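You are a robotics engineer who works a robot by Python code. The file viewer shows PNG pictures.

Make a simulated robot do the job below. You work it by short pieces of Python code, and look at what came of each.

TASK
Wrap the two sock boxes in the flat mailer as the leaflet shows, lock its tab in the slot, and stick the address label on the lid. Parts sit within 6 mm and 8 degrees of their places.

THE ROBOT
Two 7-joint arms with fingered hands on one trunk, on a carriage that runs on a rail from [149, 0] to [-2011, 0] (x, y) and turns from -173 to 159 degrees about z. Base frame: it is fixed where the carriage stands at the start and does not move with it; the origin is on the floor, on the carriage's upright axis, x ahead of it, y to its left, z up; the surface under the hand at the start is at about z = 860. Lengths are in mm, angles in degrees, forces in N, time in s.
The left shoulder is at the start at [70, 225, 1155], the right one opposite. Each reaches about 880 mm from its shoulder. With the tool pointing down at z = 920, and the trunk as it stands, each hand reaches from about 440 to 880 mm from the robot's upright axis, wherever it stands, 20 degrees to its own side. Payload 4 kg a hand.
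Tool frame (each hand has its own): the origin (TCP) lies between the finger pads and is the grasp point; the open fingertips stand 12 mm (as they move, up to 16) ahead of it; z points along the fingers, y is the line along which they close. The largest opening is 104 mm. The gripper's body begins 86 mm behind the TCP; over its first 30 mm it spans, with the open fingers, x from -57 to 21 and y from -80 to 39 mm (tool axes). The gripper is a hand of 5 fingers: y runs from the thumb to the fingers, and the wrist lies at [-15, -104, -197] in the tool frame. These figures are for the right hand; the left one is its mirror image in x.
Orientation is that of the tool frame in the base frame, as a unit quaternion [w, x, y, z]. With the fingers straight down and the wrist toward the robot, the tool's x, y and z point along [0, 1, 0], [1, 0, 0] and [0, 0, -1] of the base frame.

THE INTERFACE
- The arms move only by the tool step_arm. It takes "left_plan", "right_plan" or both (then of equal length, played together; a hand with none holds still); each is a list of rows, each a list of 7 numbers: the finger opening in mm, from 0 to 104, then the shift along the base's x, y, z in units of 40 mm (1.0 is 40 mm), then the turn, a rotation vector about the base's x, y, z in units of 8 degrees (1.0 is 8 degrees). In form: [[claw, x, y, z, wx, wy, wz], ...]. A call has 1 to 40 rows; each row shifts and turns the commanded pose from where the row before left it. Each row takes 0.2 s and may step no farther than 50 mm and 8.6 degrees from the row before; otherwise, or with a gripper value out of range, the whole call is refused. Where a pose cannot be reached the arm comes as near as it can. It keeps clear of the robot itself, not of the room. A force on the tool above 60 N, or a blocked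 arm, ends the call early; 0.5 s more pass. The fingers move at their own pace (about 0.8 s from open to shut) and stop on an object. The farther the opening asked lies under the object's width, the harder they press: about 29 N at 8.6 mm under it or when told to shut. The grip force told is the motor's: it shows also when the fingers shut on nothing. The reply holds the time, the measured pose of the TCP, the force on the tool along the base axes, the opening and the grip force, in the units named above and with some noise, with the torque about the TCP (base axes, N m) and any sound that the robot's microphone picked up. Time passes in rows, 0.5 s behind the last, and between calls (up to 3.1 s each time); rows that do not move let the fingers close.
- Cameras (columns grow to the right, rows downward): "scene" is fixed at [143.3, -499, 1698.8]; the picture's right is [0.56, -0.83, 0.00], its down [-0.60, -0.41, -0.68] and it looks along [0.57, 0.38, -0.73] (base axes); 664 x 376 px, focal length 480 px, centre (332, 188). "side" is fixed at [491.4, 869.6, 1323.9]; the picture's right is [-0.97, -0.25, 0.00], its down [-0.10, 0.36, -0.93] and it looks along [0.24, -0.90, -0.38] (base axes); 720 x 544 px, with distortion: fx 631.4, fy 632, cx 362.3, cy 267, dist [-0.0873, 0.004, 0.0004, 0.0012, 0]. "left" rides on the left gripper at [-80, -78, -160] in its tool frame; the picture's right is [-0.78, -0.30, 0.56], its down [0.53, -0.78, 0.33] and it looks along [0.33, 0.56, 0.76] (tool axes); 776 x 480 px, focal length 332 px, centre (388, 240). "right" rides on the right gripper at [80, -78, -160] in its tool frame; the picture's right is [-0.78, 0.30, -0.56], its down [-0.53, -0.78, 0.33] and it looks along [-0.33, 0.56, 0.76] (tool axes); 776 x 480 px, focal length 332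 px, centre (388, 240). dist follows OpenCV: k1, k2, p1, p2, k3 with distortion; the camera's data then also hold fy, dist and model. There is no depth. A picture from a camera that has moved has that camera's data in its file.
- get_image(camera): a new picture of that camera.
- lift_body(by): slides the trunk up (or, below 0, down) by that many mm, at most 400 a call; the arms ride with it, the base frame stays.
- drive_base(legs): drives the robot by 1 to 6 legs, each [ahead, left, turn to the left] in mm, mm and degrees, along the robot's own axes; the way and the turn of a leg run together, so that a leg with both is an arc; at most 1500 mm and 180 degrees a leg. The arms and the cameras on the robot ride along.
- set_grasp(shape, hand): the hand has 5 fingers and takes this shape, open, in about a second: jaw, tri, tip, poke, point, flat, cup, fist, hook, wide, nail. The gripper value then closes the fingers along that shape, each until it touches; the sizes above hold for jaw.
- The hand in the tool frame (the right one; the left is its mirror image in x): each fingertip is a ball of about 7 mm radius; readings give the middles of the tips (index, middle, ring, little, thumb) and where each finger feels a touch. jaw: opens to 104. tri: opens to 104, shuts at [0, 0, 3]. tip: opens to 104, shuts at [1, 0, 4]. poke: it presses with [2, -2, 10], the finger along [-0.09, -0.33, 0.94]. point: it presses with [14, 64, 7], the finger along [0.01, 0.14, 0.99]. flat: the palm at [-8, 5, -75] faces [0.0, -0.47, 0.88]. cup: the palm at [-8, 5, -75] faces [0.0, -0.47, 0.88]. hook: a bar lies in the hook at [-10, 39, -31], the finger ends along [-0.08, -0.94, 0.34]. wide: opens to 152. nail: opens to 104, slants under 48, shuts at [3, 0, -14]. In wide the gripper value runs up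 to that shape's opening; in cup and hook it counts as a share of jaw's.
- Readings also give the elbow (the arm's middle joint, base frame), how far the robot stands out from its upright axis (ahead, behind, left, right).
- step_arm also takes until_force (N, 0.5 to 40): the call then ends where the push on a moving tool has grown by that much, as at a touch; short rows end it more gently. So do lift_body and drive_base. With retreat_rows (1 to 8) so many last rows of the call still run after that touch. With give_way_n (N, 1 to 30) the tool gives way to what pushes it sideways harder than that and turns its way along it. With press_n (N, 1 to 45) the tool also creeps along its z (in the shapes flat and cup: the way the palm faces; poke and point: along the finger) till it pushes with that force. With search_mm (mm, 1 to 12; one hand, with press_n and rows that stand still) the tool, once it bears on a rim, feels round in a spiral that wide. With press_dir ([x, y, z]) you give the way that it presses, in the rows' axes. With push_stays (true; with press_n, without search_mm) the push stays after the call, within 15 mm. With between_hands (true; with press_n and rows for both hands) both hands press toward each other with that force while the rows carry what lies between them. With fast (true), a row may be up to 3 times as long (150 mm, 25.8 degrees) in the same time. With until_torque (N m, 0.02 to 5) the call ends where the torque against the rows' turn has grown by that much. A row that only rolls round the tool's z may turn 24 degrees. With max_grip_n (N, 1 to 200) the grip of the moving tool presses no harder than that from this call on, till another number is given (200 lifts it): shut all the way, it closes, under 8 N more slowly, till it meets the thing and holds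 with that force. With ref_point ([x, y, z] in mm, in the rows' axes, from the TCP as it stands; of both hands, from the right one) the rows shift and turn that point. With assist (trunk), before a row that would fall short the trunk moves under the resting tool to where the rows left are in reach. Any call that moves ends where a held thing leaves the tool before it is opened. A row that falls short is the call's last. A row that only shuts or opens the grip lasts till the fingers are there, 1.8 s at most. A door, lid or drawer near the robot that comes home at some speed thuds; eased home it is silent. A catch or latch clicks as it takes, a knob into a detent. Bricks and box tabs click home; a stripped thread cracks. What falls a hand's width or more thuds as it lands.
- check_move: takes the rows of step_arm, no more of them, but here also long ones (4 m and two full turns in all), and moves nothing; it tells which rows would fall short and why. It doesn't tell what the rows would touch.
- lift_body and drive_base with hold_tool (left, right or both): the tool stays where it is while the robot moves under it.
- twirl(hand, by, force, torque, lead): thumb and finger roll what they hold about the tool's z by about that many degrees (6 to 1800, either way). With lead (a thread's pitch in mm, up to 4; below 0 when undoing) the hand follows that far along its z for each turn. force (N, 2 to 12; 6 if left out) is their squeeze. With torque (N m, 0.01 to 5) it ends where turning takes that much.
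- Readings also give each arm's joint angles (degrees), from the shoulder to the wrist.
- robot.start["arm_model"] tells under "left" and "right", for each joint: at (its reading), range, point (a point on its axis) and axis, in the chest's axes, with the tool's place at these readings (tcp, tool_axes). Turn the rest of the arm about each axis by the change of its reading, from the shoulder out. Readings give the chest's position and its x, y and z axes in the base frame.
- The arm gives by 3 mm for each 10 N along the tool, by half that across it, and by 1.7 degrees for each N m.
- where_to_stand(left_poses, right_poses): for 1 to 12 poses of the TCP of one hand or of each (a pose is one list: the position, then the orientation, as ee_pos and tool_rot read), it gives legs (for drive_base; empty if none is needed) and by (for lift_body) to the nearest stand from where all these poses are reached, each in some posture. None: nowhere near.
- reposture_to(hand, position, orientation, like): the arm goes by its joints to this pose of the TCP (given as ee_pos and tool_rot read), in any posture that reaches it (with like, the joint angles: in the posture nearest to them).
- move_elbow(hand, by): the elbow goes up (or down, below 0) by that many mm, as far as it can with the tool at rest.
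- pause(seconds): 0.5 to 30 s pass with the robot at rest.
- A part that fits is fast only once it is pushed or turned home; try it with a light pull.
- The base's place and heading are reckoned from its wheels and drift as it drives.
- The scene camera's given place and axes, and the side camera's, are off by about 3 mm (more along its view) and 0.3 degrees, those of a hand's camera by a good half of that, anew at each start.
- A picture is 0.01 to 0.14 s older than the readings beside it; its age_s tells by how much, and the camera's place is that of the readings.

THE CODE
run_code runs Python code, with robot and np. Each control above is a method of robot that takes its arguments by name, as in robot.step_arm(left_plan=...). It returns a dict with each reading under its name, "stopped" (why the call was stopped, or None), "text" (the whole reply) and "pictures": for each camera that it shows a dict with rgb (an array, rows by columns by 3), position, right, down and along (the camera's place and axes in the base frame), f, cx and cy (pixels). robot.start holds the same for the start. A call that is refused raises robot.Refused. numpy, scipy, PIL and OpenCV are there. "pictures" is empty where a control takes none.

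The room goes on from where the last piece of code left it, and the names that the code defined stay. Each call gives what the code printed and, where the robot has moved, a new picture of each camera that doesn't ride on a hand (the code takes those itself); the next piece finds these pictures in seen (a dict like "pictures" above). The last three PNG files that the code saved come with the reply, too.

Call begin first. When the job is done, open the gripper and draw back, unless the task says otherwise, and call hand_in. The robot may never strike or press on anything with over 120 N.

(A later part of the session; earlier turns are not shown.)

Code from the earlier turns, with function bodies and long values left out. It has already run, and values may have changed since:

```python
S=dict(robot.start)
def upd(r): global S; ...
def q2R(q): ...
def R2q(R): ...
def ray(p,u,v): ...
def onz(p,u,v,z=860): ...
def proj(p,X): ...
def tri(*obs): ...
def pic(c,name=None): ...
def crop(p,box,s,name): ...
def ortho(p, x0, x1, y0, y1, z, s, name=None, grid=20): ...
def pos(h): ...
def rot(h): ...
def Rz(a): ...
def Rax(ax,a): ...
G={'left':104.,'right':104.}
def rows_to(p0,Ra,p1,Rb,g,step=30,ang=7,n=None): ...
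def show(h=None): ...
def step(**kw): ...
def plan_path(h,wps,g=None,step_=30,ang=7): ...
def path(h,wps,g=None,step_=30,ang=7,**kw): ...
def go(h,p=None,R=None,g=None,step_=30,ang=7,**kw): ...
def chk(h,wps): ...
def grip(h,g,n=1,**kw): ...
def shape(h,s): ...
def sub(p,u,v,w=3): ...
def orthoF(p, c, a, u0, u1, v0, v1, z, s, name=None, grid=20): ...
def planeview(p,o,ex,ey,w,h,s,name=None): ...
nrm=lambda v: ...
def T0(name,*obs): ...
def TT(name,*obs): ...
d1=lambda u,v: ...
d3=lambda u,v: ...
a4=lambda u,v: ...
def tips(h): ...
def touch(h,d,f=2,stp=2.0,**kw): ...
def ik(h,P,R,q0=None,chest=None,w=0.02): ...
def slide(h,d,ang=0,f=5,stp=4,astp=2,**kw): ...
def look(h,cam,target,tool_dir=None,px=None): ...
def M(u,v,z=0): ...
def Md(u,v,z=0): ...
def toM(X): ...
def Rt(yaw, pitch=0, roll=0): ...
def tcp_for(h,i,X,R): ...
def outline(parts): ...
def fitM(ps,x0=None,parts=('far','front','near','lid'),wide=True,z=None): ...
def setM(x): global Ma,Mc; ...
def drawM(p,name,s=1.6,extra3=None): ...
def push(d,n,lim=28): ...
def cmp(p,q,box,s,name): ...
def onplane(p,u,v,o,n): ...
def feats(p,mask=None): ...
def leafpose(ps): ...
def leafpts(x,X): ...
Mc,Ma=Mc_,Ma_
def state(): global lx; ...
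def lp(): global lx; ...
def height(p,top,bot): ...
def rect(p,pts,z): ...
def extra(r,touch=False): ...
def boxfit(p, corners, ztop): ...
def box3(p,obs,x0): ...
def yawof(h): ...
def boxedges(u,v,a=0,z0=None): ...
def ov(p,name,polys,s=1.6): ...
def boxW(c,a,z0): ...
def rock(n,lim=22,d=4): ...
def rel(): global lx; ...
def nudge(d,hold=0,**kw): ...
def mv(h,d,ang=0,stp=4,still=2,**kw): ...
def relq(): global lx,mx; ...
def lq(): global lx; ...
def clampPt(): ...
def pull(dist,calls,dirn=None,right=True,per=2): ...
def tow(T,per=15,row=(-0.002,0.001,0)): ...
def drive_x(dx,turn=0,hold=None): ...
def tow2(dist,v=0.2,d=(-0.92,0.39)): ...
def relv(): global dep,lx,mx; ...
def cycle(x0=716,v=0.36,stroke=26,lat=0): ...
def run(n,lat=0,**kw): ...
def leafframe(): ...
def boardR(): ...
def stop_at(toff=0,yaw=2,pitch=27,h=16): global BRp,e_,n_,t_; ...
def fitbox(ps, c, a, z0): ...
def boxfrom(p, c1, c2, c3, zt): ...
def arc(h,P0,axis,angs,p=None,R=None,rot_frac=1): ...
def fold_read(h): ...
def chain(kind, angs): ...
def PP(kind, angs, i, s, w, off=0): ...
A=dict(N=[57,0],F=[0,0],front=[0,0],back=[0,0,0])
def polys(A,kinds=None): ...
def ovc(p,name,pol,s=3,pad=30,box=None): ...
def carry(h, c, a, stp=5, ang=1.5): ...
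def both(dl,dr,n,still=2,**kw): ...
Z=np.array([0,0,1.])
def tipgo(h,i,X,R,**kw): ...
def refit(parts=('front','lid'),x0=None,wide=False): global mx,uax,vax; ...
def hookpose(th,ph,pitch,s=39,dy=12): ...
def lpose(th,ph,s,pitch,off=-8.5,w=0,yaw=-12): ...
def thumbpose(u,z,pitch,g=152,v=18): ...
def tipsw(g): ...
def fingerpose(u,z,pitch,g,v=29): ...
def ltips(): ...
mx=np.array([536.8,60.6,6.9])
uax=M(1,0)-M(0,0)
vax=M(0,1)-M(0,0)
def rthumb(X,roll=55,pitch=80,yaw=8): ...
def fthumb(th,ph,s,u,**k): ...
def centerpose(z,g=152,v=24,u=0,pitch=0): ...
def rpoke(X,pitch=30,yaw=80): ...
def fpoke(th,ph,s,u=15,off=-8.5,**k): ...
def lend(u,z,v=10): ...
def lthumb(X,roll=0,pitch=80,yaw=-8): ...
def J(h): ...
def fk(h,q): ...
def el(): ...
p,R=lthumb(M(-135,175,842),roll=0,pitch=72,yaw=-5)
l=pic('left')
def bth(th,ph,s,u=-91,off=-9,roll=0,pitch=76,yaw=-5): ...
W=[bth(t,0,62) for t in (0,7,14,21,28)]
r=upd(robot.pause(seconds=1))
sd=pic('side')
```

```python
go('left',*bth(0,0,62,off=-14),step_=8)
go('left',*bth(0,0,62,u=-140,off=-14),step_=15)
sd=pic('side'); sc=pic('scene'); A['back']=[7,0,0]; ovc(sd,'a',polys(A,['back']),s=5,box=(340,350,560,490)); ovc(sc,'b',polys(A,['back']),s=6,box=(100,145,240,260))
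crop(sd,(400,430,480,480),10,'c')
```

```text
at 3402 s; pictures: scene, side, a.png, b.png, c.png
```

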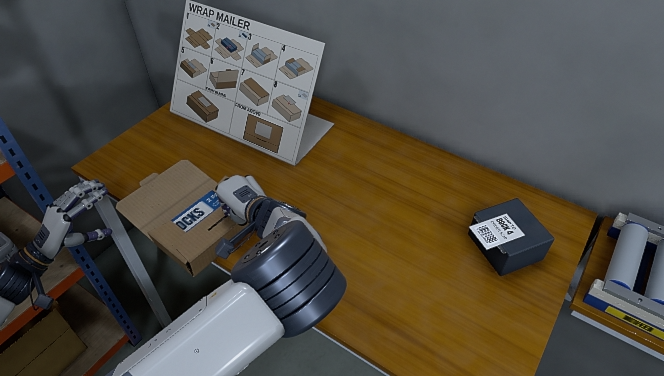

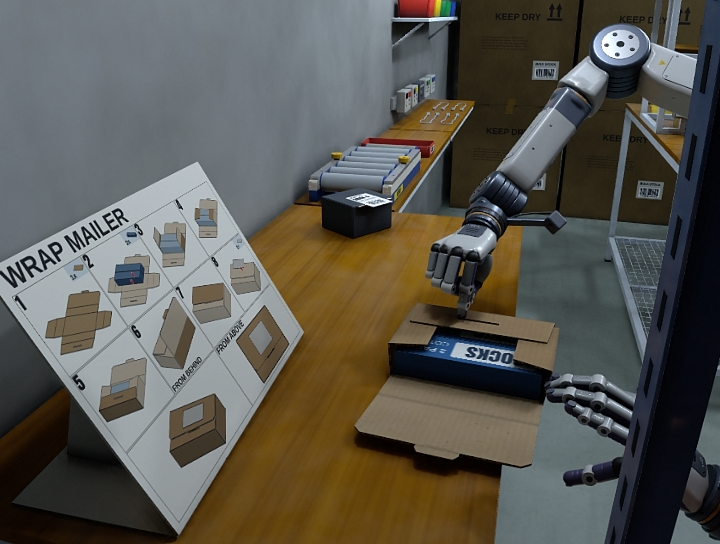

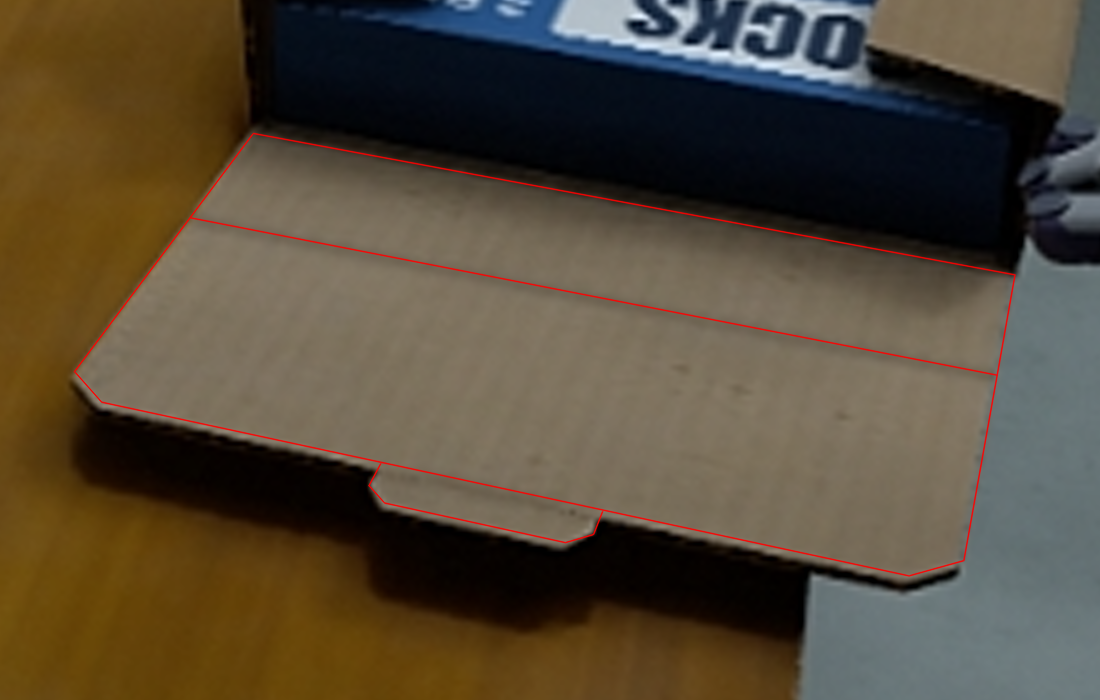

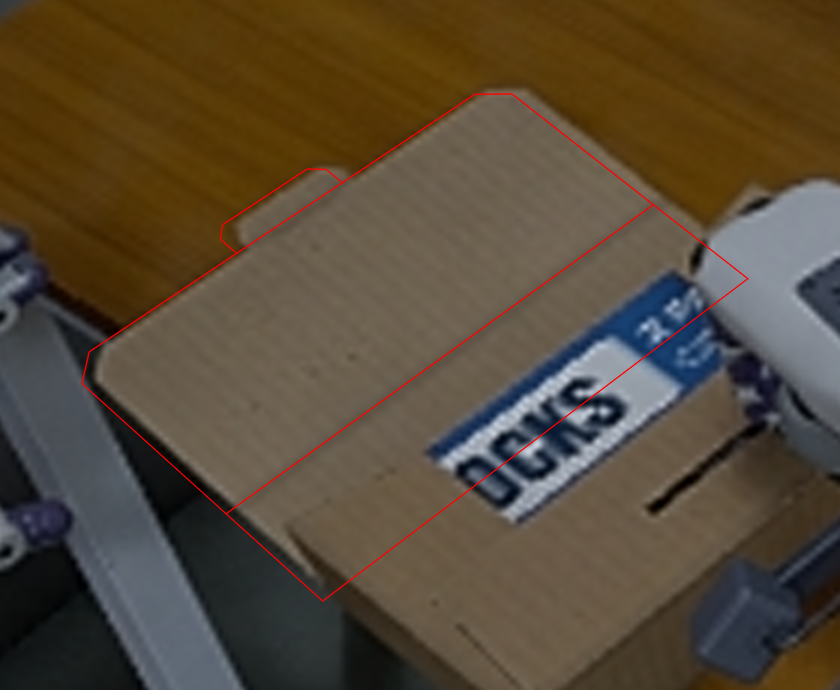

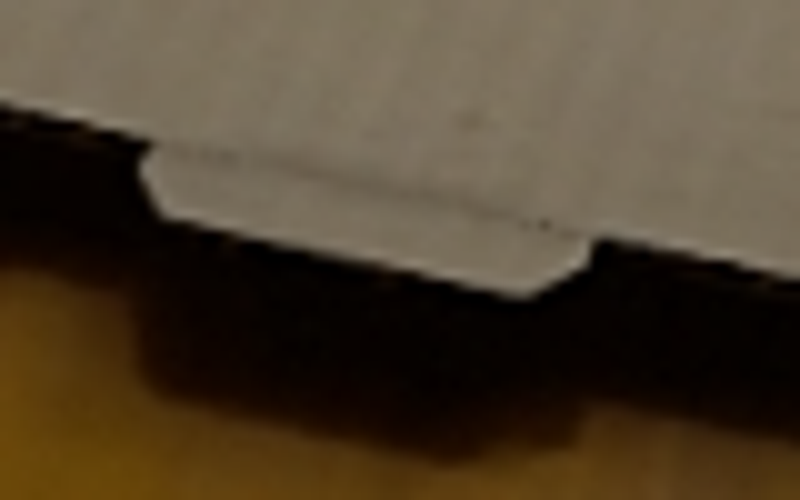

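```python
from scipy.optimize import brentq
grip('left',26,2); T=np.array(S['left_fingertips']); print(T)
fT=(T[0]+T[1])/2; tT=T[4].copy()
def fork(th,ph,b=11.5,ds=0,dz=0,tilt=-5,uu=6):
    X=PP('back',[th,0,ph],2,b,uu,off=-8.25); s_=PP('back',[th,0,0],1,1,0)-PP('back',[th,0,0],1,0,0); n_=np.cross(uax,s_); C=PP('back',[th,0,0],2,0,0)
    Rf=lambda pt: Rax(vax,tilt)@Rt(Ma+90,pt)
    pt=brentq(lambda pt:(X+Rf(pt)@(tT-fT)-C)@n_-8.25,-70,70)
    return (X-Rf(pt)@fT+ds*s_+[0,0,dz],Rf(pt)),pt
for th,ph in [(6.5,0),(6.5,30),(5,60),(1.5,85),(.3,100),(.3,120)]:
    (p,R),pt=fork(th,ph); print(th,ph,round(pt,1),np.round([np.r_[toM(p+R@t)[:2],(p+R@t)[2]] for t in T],1).tolist())
(p,R),pt=fork(6.5,0,ds=16,dz=40)
W=[(pos('left')+[-20,0,70],rot('left')),(M(-90,200,985),Rax(vax,-40)@Rt(Ma+45,10)),(p+[0,0,30],R),(p,R)]
chk('left',W+[fork(6.5,0)[0],fork(5,60)[0],fork(.3,120)[0]])
```

```text
[[ -6.   20.    3.6]
 [ 11.7  20.    3.3]
 [ 27.5  21.    0.7]
 [ 43.1  22.6 -12.2]
 [ -0.1 -21.1   2.6]]
6.5 0 -15.7 [[14.8, 225.9, 873.8], [-2.8, 225.9, 872.5], [-18.8, 227.6, 873.4], [-35.3, 232.6, 884.0], [7.9, 186.5, 885.3]]
6.5 30 -5.5 [[14.8, 227.7, 880.9], [-2.8, 227.7, 879.7], [-18.8, 228.9, 880.8], [-35.4, 231.8, 892.0], [8.5, 186.9, 885.3]]
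5 60 3.2 [[14.8, 226.3, 883.7], [-2.8, 226.3, 882.5], [-18.8, 227.1, 883.7], [-35.5, 228.0, 895.3], [9.1, 185.2, 881.9]]
1.5 85 6.5 [[14.8, 223.4, 878.5], [-2.8, 223.4, 877.3], [-18.8, 224.1, 878.6], [-35.5, 224.2, 890.2], [9.3, 182.5, 874.4]]
0.3 100 8.2 [[14.8, 220.6, 877.2], [-2.8, 220.5, 876.0], [-18.8, 221.2, 877.3], [-35.5, 220.9, 888.9], [9.4, 179.8, 871.9]]
0.3 120 10.0 [[14.8, 215.8, 878.5], [-2.8, 215.8, 877.3], [-18.8, 216.3, 878.6], [-35.5, 215.7, 890.2], [9.5, 175.2, 871.8]]
every row is in reach
left fingertips at the last pose, as now bent (base frame): [[569.0, 304.0, 879.0], [552.0, 305.0, 878.0], [536.0, 307.0, 879.0], [519.0, 309.0, 891.0], [560.0, 264.0, 872.0]]
at 3406 s; pictures: scene, side
```

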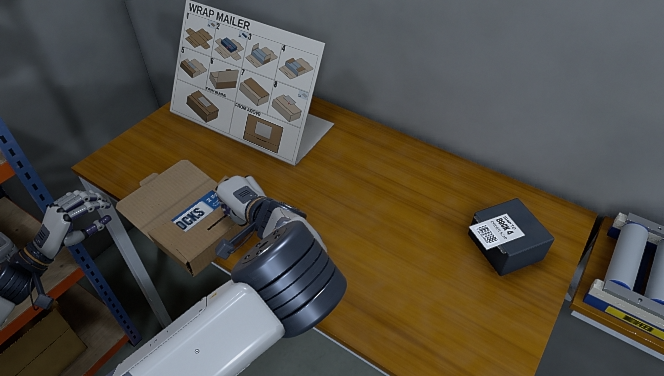

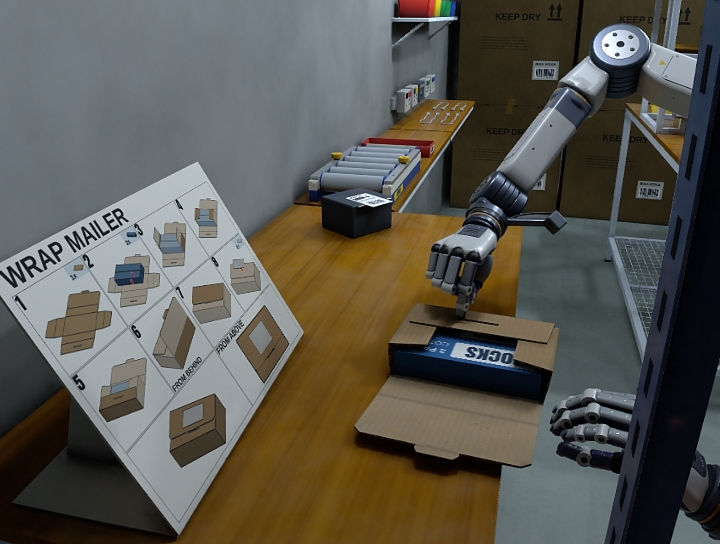

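```python
for w in W:
    r=go('left',*w,step_=25,ang=7); el()
    if r['stopped'] or S['left_elbow'][1]>490: break
print(tips('left'))
sd=pic('side'); A['back']=[6.5,0,0]; ovc(sd,'a',polys(A,['back']),s=4,box=(340,330,560,490)); l=pic('left'); ov(l,'b',polys(A,['back']),s=1.5)
```

```text
elbows [-116.3, 346.5, 828.3] [355.2, -298.9, 1253.0] JL [2.0, 19.1, -15.8, 115.8, -54.9, 6.3, 77.4] JR [-64.5, 140.3, 27.4, 89.7, 60.7, 29.4, 42.0]
elbows [28.0, 342.2, 856.7] [355.2, -298.9, 1253.0] JL [26.3, 10.9, -33.8, 116.7, -27.4, -71.6, 69.2] JR [-64.5, 140.3, 27.4, 89.6, 60.7, 29.4, 42.0]
elbows [223.3, 301.9, 1080.2] [355.9, -300.0, 1248.4] JL [75.1, -6.7, -33.7, 40.6, 10.4, -105.3, 86.9] JR [-64.1, 140.3, 27.2, 89.8, 60.6, 29.3, 42.3]
elbows [213.6, 311.3, 1069.8] [354.7, -301.4, 1254.3] JL [72.9, -4.1, -41.5, 41.3, 17.7, -101.4, 91.3] JR [-65.1, 140.3, 27.7, 89.4, 60.8, 29.4, 41.5]
[[571.6 330.4 914.5]
 [554.  332.  913.2]
 [538.3 335.  914. ]
 [522.2 341.5 924.5]
 [561.3 291.9 926. ]]
at 3412 s; pictures: scene, side, a.png, b.png
```

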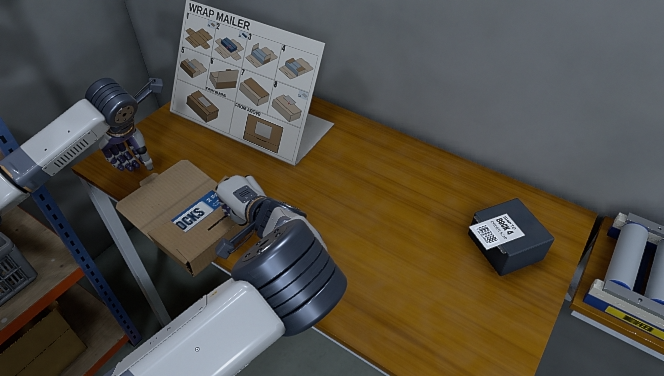

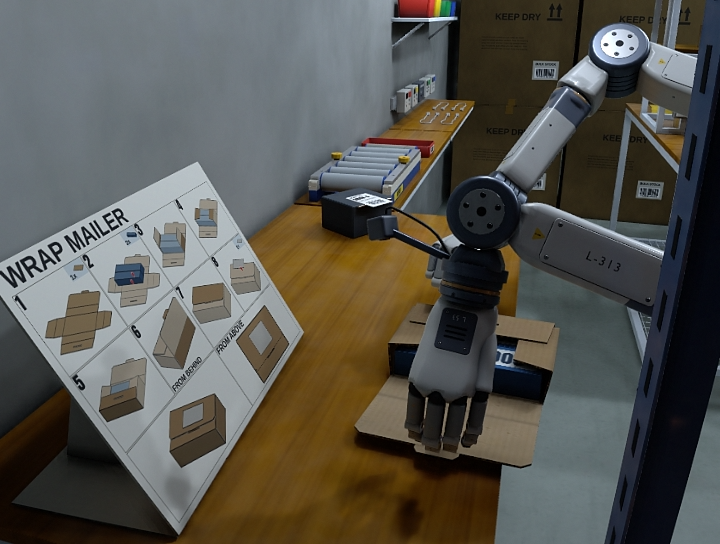

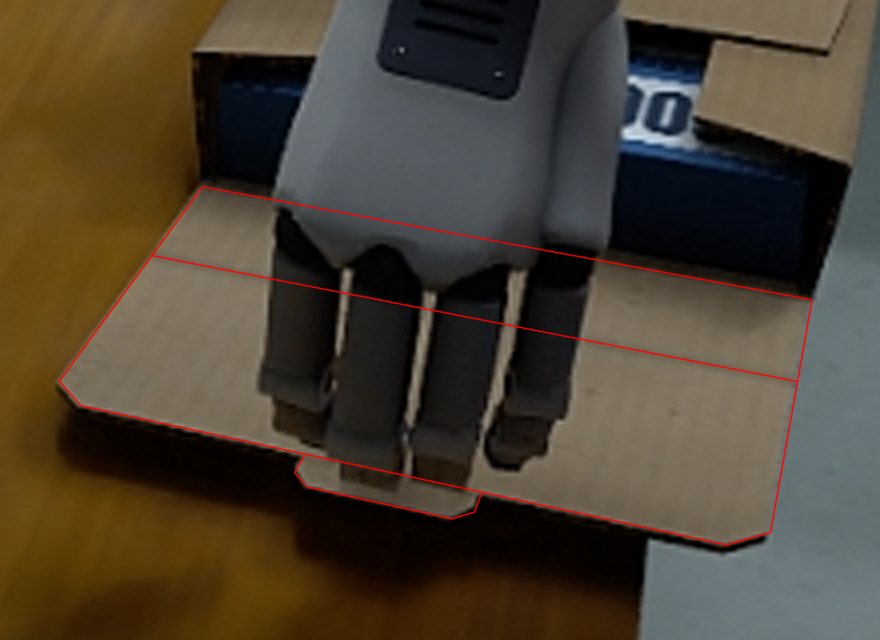

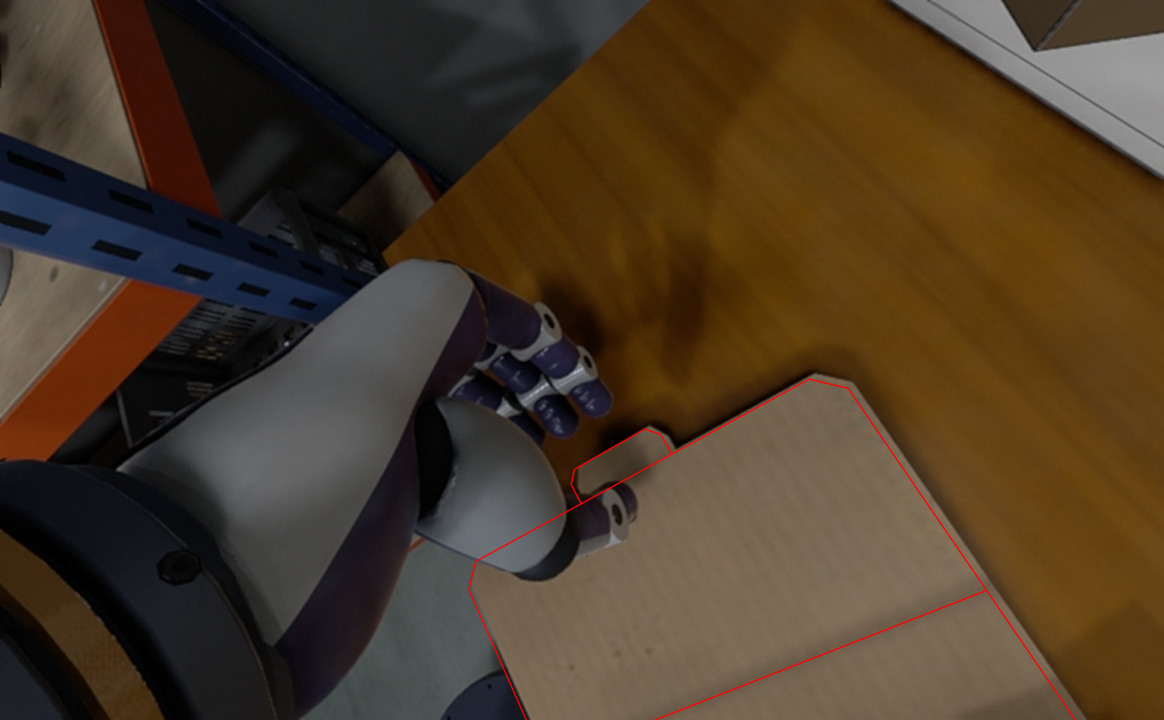

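```python
def lview(name,box=(330,220,520,400),s=4,kinds=('back',)):
    l=pic('left'); ovc(l,name,polys(A,list(kinds)),s=s,box=box); return l
def FF(): print('FL',S.get('left_mean force'),'FR',S.get('right_mean force'),'touch',[t is not None for t in (S.get('left_touch') or [])])
def hold(t=1): r=upd(robot.pause(seconds=t)); extra(r); FF()
go('left',*fork(6.5,0,ds=16,dz=1,uu=8)[0],step_=8); hold(.5); lview('a')
go('left',*fork(6.5,0,ds=1,uu=8)[0],step_=3); hold(.5); lview('b')
path('left',[fork(th,ph,uu=8)[0] for th,ph in [(6.5,15),(6.5,30),(6,45),(5,60)]],step_=2,ang=2); hold(.5); A['back']=[5,0,60]; lview('c')
```

```text
FL [-0.3, -0.18, -0.05] FR [0.55, 0.09, 4.31] touch [False, False, False, False, True]
FL [-0.31, 2.24, 0.54] FR [0.58, -0.81, 4.56] touch [True, False, True, False, True]
FL [-0.02, 2.64, 1.96] FR [-0.15, -0.16, 3.85] touch [True, True, True, False, True]
at 3420 s; pictures: scene, side, a.png, b.png, c.png
```

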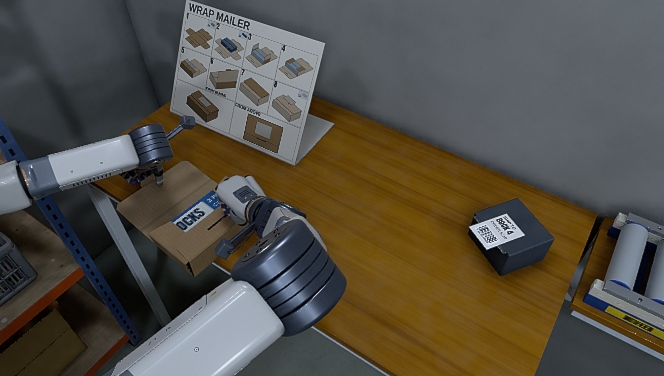

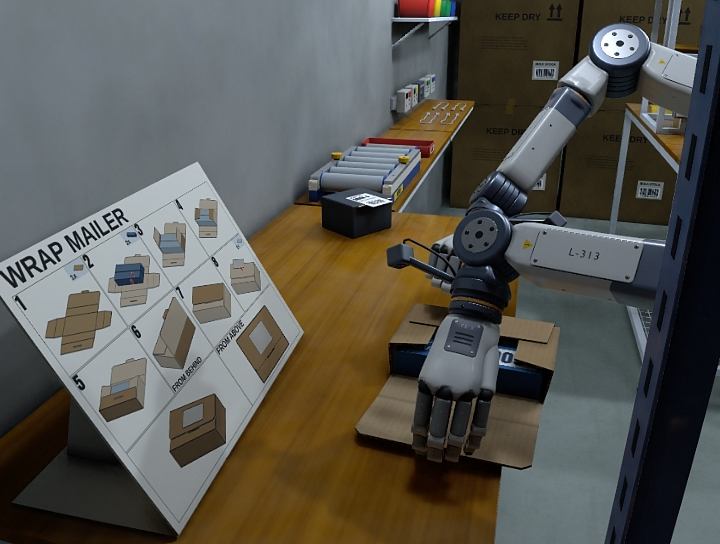

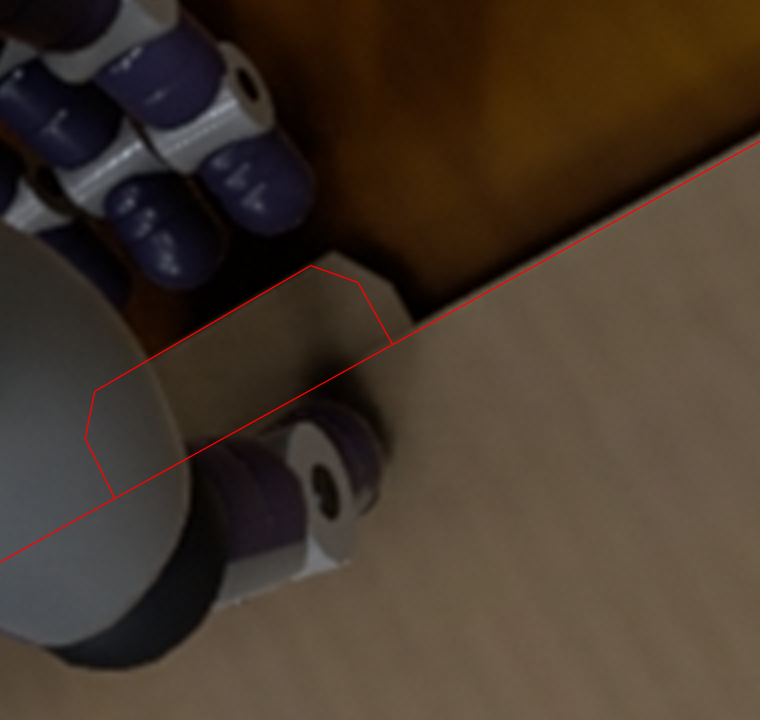

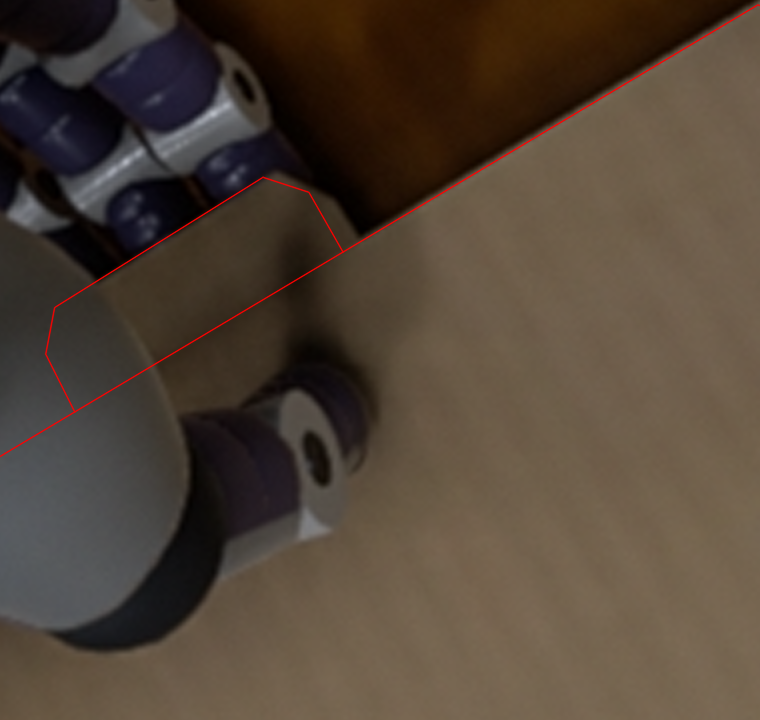

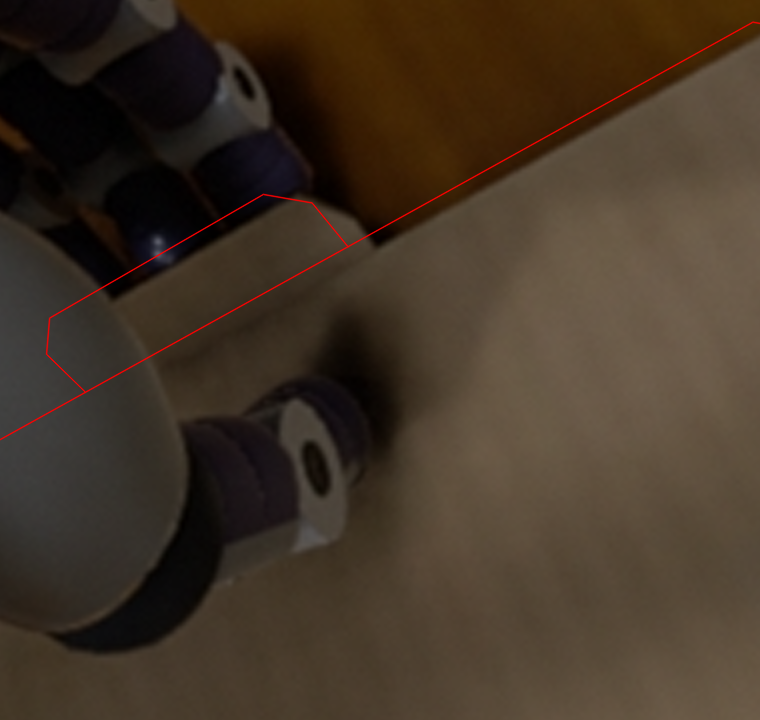

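```python
sd=pic('side'); sc=pic('scene'); l=pic('left'); rr=pic('right')
ovc(sd,'a',polys(A),s=4,box=(340,290,580,490)); ov(l,'b',polys(A),s=1.5); ov(rr,'c',polys(A),s=1.5)
print(np.round([np.r_[toM(t)[:2],t[2]] for t in tips('left')],1)); print(S['left_touch'],S['left_fingertips'])
```

```text
[[ 15.9 226.6 883.2]
 [ -0.7 226.  881.7]
 [-18.6 226.  882.6]
 [-34.3 220.2 895. ]
 [  8.7 188.1 881.7]]
[[-5.5, 16.3, 0.8], [10.6, 15.4, 0.6], [26.7, 16.0, -2.0], None, [3.2, -18.6, 10.6]] [[-5.9, 21.7, 3.9], [10.7, 21.1, 3.9], [28.5, 21.1, 1.4], [43.0, 16.1, -12.6], [1.3, -16.8, 2.5]]
at 3420 s; pictures: a.png, b.png, c.png
```

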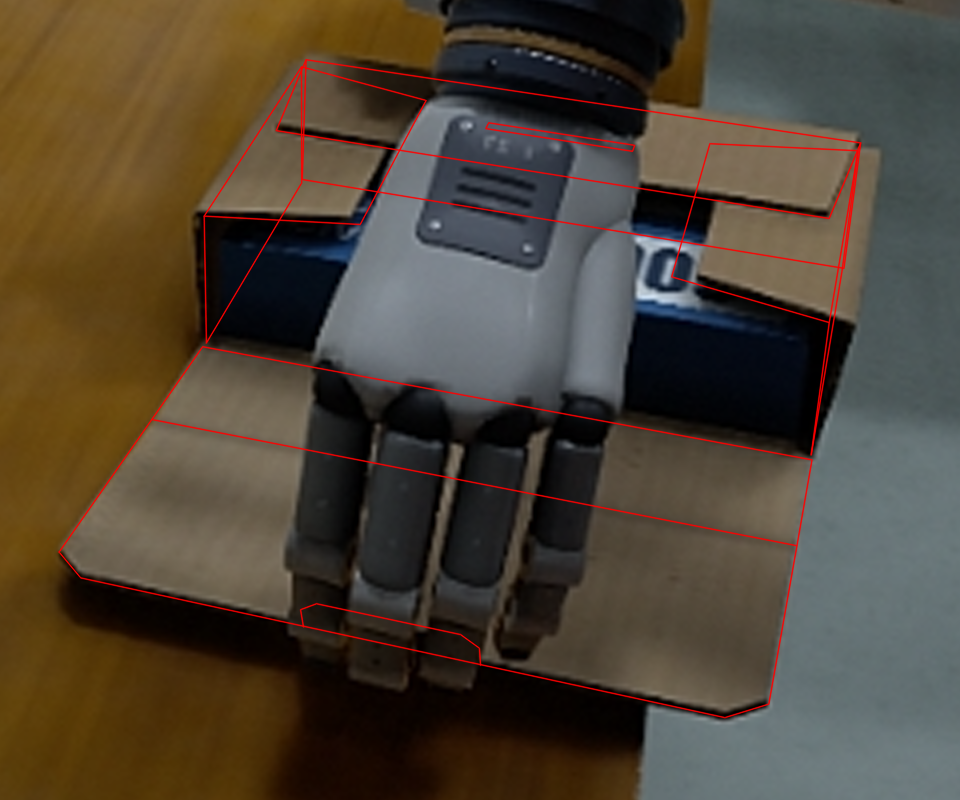

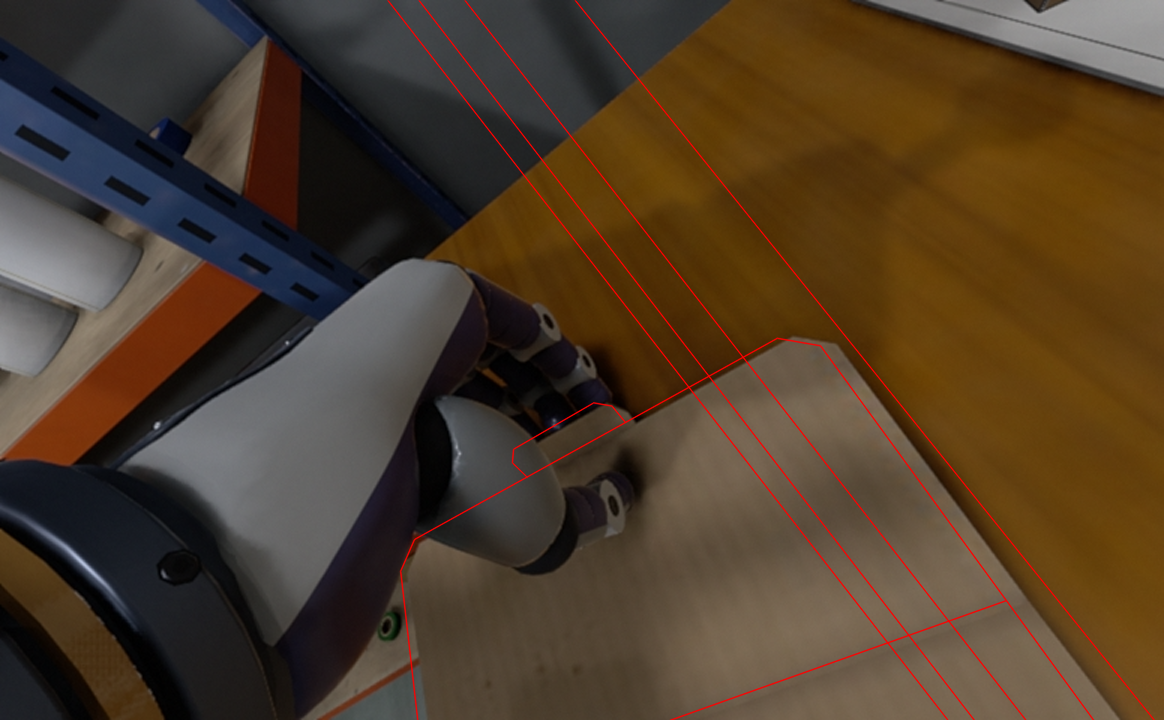

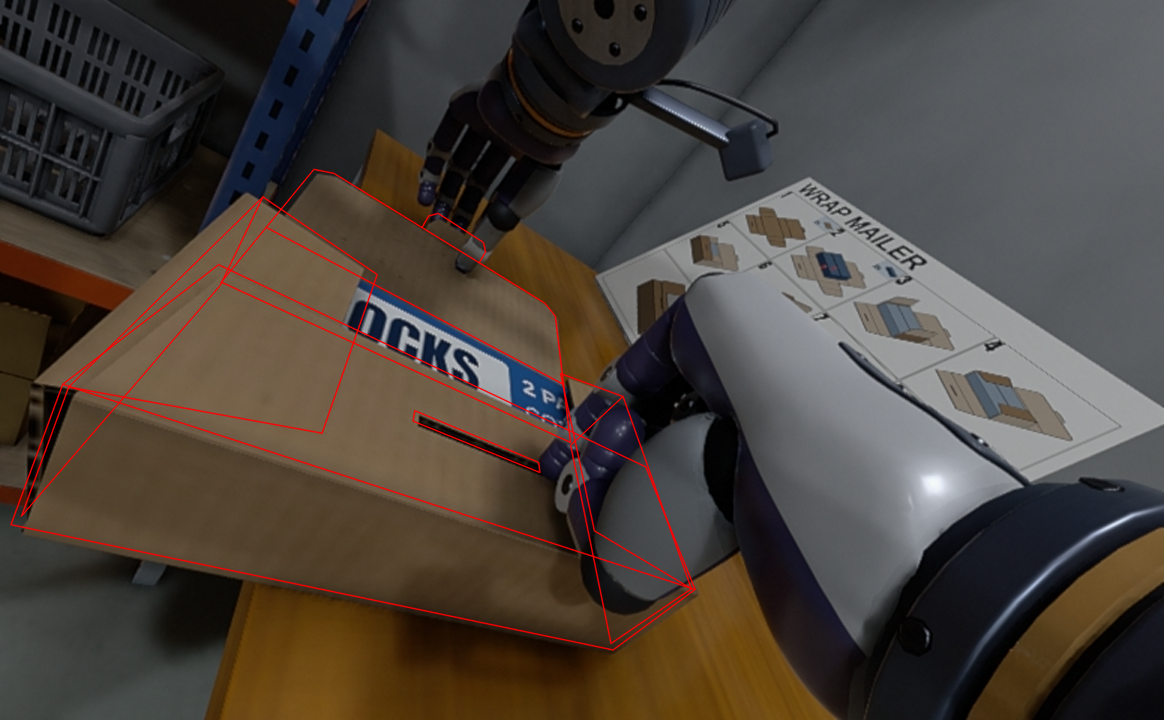

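```python
mx=np.array(mx,float); mx[:2]+=-2.0*vax[:2]+1.5*uax[:2]; setM(mx)
def nrm(h='left'):
    o=[]
    for i,t in enumerate(S[h+'_touch']):
        if t is None: continue
        c=np.array(S[h+'_fingertips'][i]); n=rot(h)@(np.array(t)-c); X=pos(h)+rot(h)@np.array(t)
        o.append((i,round(float(np.degrees(np.arctan2(-n@vax,n[2]))),0),round(np.linalg.norm(n),1),np.round(np.r_[toM(X)[:2],X[2]],1).tolist()))
    print(o)
T=np.array(S['left_fingertips']); fT=(T[0]+T[1])/2; tT=T[4].copy()
nrm()
for th,ph in [(3.5,75),(2,88),(1,100)]:
    go('left',*fork(th,ph,uu=7)[0],step_=1.5,ang=2); hold(.5); nrm()
A['back']=[1,0,100]; lview('a'); sd=pic('side'); ovc(sd,'b',polys(A),s=4,box=(340,290,580,490))
```

```text
[(0, 64.0, np.float64(6.2), [13.7, 223.0, 885.9]), (1, 63.0, np.float64(6.6), [-2.3, 222.2, 884.7]), (2, 59.0, np.float64(6.4), [-18.6, 222.7, 885.9]), (4, 171.0, np.float64(8.5), [6.0, 188.8, 873.4])]
FL [-0.36, 3.62, 1.8] FR [0.9, 0.23, 4.2] touch [True, True, True, False, True]
[(0, 81.0, np.float64(5.9), [14.8, 218.7, 884.3]), (1, 58.0, np.float64(5.3), [-1.9, 219.6, 884.6]), (2, 72.0, np.float64(5.5), [-18.2, 218.6, 884.5]), (4, 165.0, np.float64(10.4), [11.2, 185.2, 870.9])]
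FL [-0.68, 4.04, 1.76] FR [0.59, -0.71, 4.5] touch [True, True, True, False, True]
[(0, 108.0, np.float64(6.4), [16.4, 217.4, 877.6]), (1, 85.0, np.float64(6.7), [-1.0, 216.1, 878.6]), (2, 93.0, np.float64(4.7), [-18.4, 217.6, 878.6]), (4, 179.0, np.float64(10.1), [14.2, 184.5, 865.8])]
FL [0.64, 3.53, 1.05] FR [-0.44, -1.5, 4.33] touch [True, True, True, False, True]
[(0, 106.0, np.float64(7.2), [14.5, 215.1, 877.7]), (1, 105.0, np.float64(5.5), [-2.6, 216.2, 876.7]), (2, 112.0, np.float64(5.2), [-19.5, 216.2, 877.1]), (4, 167.0, np.float64(10.7), [14.3, 182.4, 864.1])]
at 3425 s; pictures: scene, side, a.png, b.png
```

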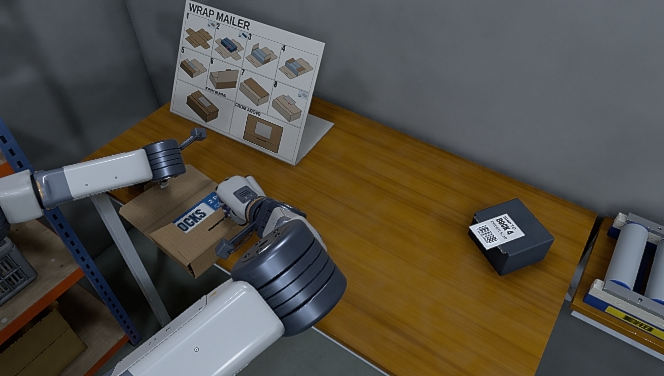

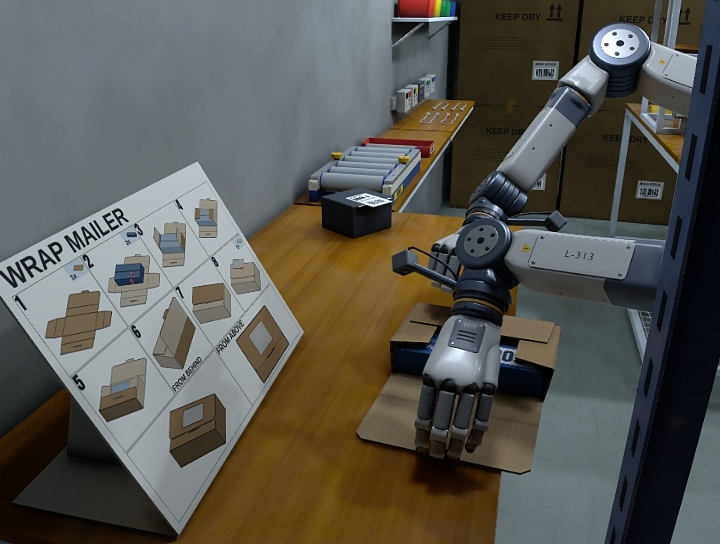

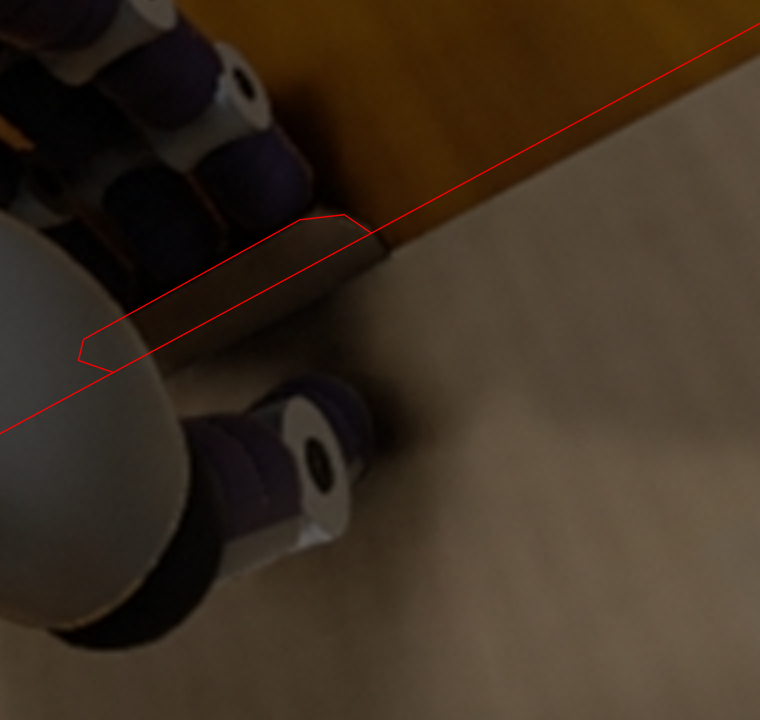

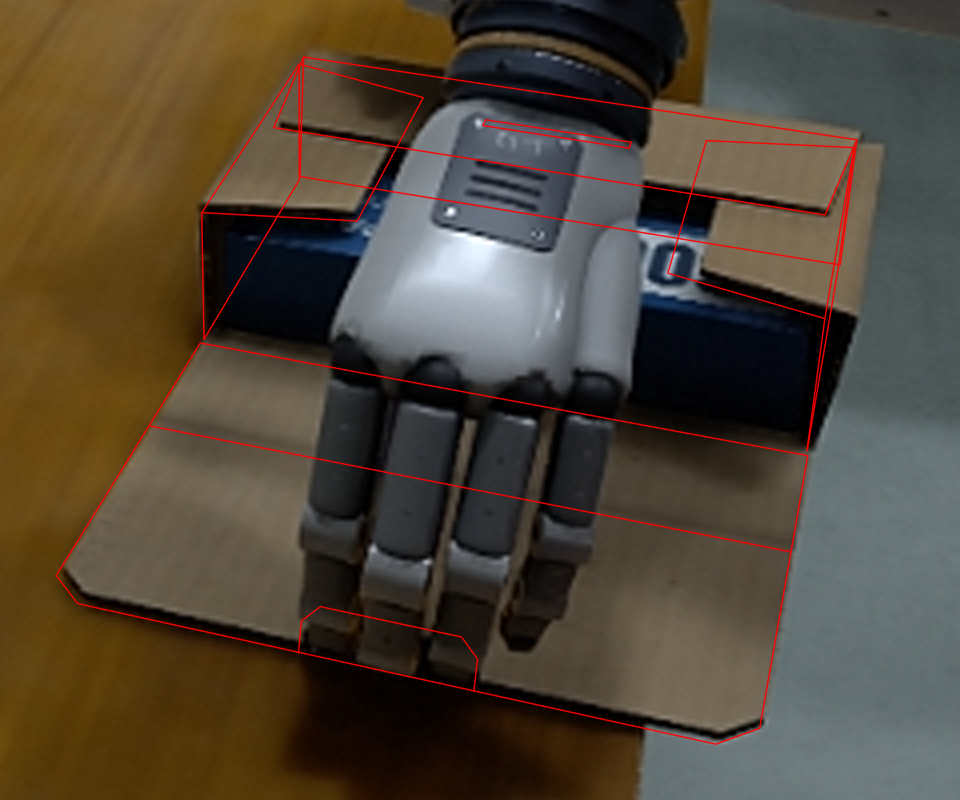

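```python
l=pic('left'); im=np.clip(l['rgb'].astype(float)*2.2,0,255).astype(np.uint8); l2=dict(l,rgb=im); crop(l2,(350,240,450,330),10,'a')
X=onz(l,428,284,865.5); print(toM(X))
for ph in (60,70,80,90,100,110,120):
    P=X-5*uax+15.5*(np.cos(np.radians(ph))*vax+np.sin(np.radians(ph))*Z); print(ph,(proj(l,[P])[0]-[350,240])*10)
rr=pic('right'); crop(rr,(250,100,370,200),8,'b')
```

```text
[ 26.9 209.  865.5]
60 [572.5 281.1]
70 [572.6 303.8]
80 [577.  332.6]
90 [585.8 366.7]
100 [598.7 405. ]
110 [615.5 446.2]
120 [635.6 489. ]
at 3425 s; pictures: a.png, b.png
```

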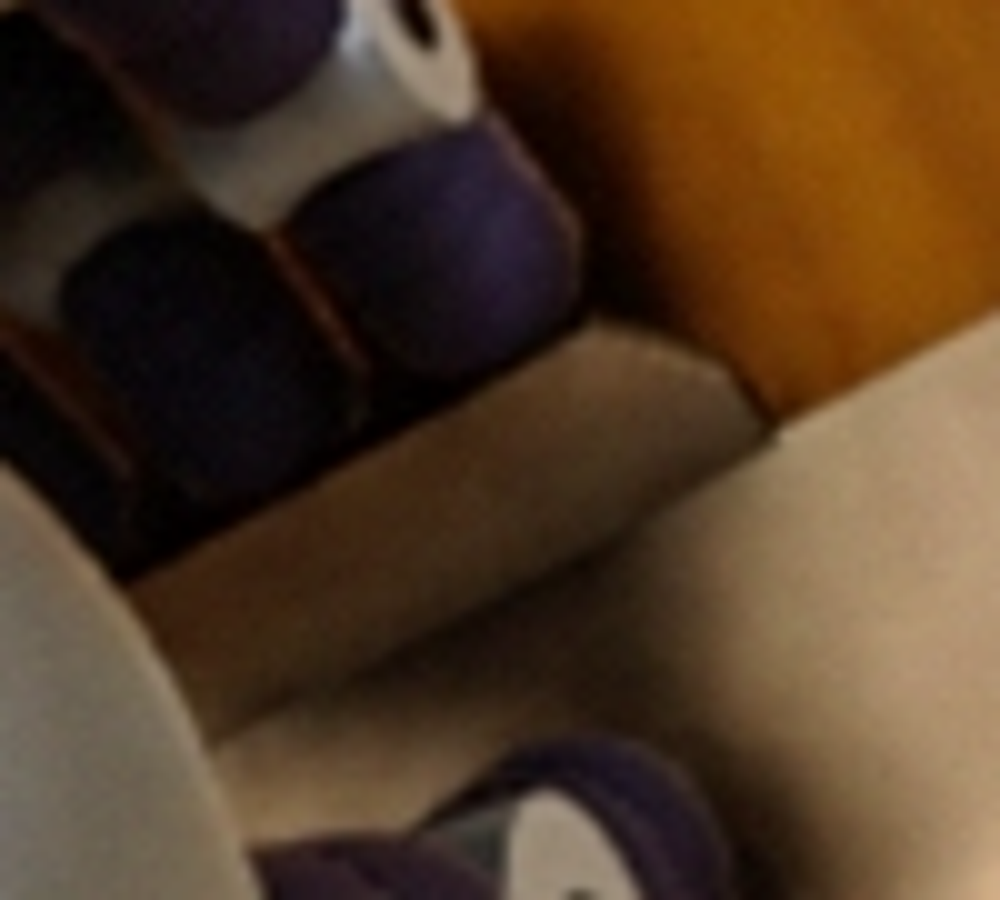

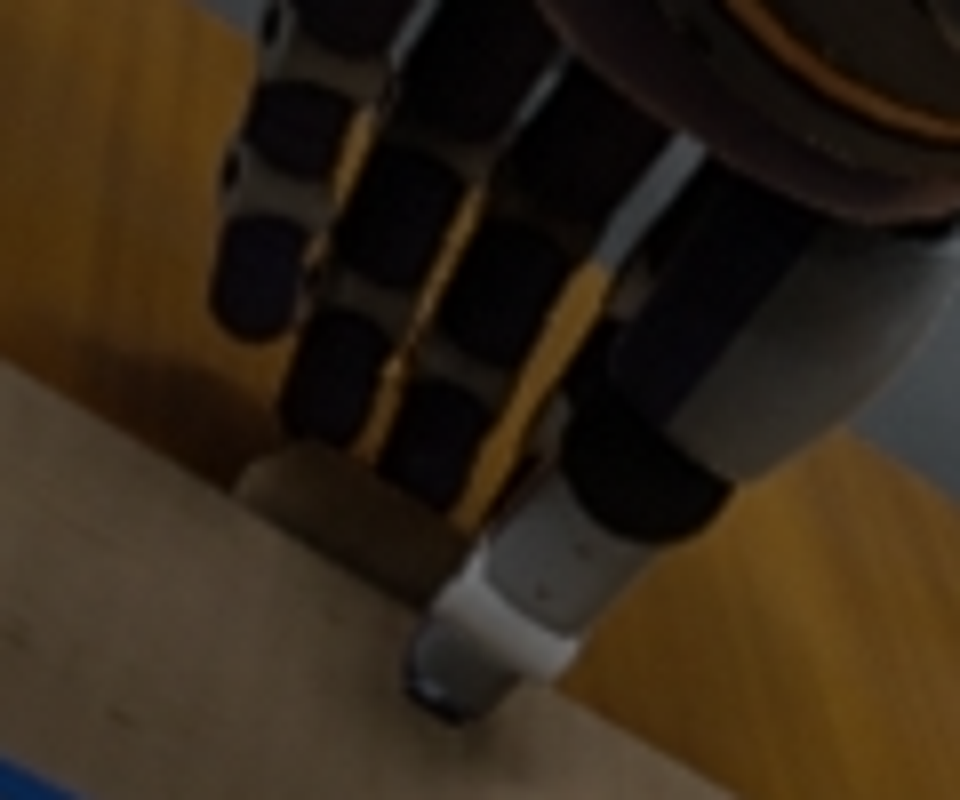

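```python
def tp(h='left'): print(np.round([np.r_[toM(t)[:2],t[2]] for t in tips(h)],1).tolist(),S[h+'_finger_gap'],S[h+'_finger_force'])
def tabview(name):
    l=pic('left'); im=np.clip(l['rgb'].astype(float)*2.0,0,255).astype(np.uint8); crop(dict(l,rgb=im),(350,240,450,330),8,name); return l
tp()
for i in range(4):
    mv('left',[0,0,-1.0],still=3)
    if S['left_mean force'][2]>8: break
tp(); tabview('a')
G['left']=20; step(left_plan=[[20]+list(map(float,-2*vax/40))+[0,0,0]]+[[20,0,0,0,0,0,0]]*3); FF(); tp(); nrm(); l=tabview('b')
```

```text
[[14.4, 222.1, 879.7], [-2.1, 221.5, 878.1], [-20.1, 221.1, 879.0], [-35.6, 213.6, 890.6], [8.6, 184.4, 873.0]] 25.3 0.8
[563.2 286.4 878. ] [0.07, 3.24, 0.98] [-0.02, 0.01, -0.01]
[563.2 286.4 877.9] [0.59, 2.99, 0.85] [-0.03, -0.01, -0.01]
[563.3 286.3 877.7] [-0.63, 3.16, 2.98] [-0.05, -0.02, -0.03]
[563.3 286.1 877.6] [-0.68, 3.24, 4.69] [-0.03, 0.04, -0.05]
[[15.3, 221.0, 878.2], [-1.2, 220.5, 876.6], [-19.1, 220.1, 877.5], [-34.7, 212.7, 889.0], [10.0, 181.3, 871.7]] 25.4 0.2
   > stopped in row 3 (left hand): the held thing left the tool; the commanded pose is now the measured one
FL [-0.46, 4.95, 3.47] FR [0.23, -1.39, 3.82] touch [False, True, True, False, True]
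[[15.2, 220.3, 876.9], [-2.2, 219.9, 875.2], [-19.5, 217.8, 877.8], [-35.7, 216.4, 889.5], [9.5, 182.8, 872.0]] 18.3 0.2
[(1, 86.0, np.float64(7.4), [-1.5, 212.6, 875.7]), (2, 116.0, np.float64(5.5), [-20.5, 213.0, 875.4]), (4, 180.0, np.float64(10.6), [15.0, 182.8, 863.0])]
at 3430 s; pictures: scene, side, a.png, b.png
```

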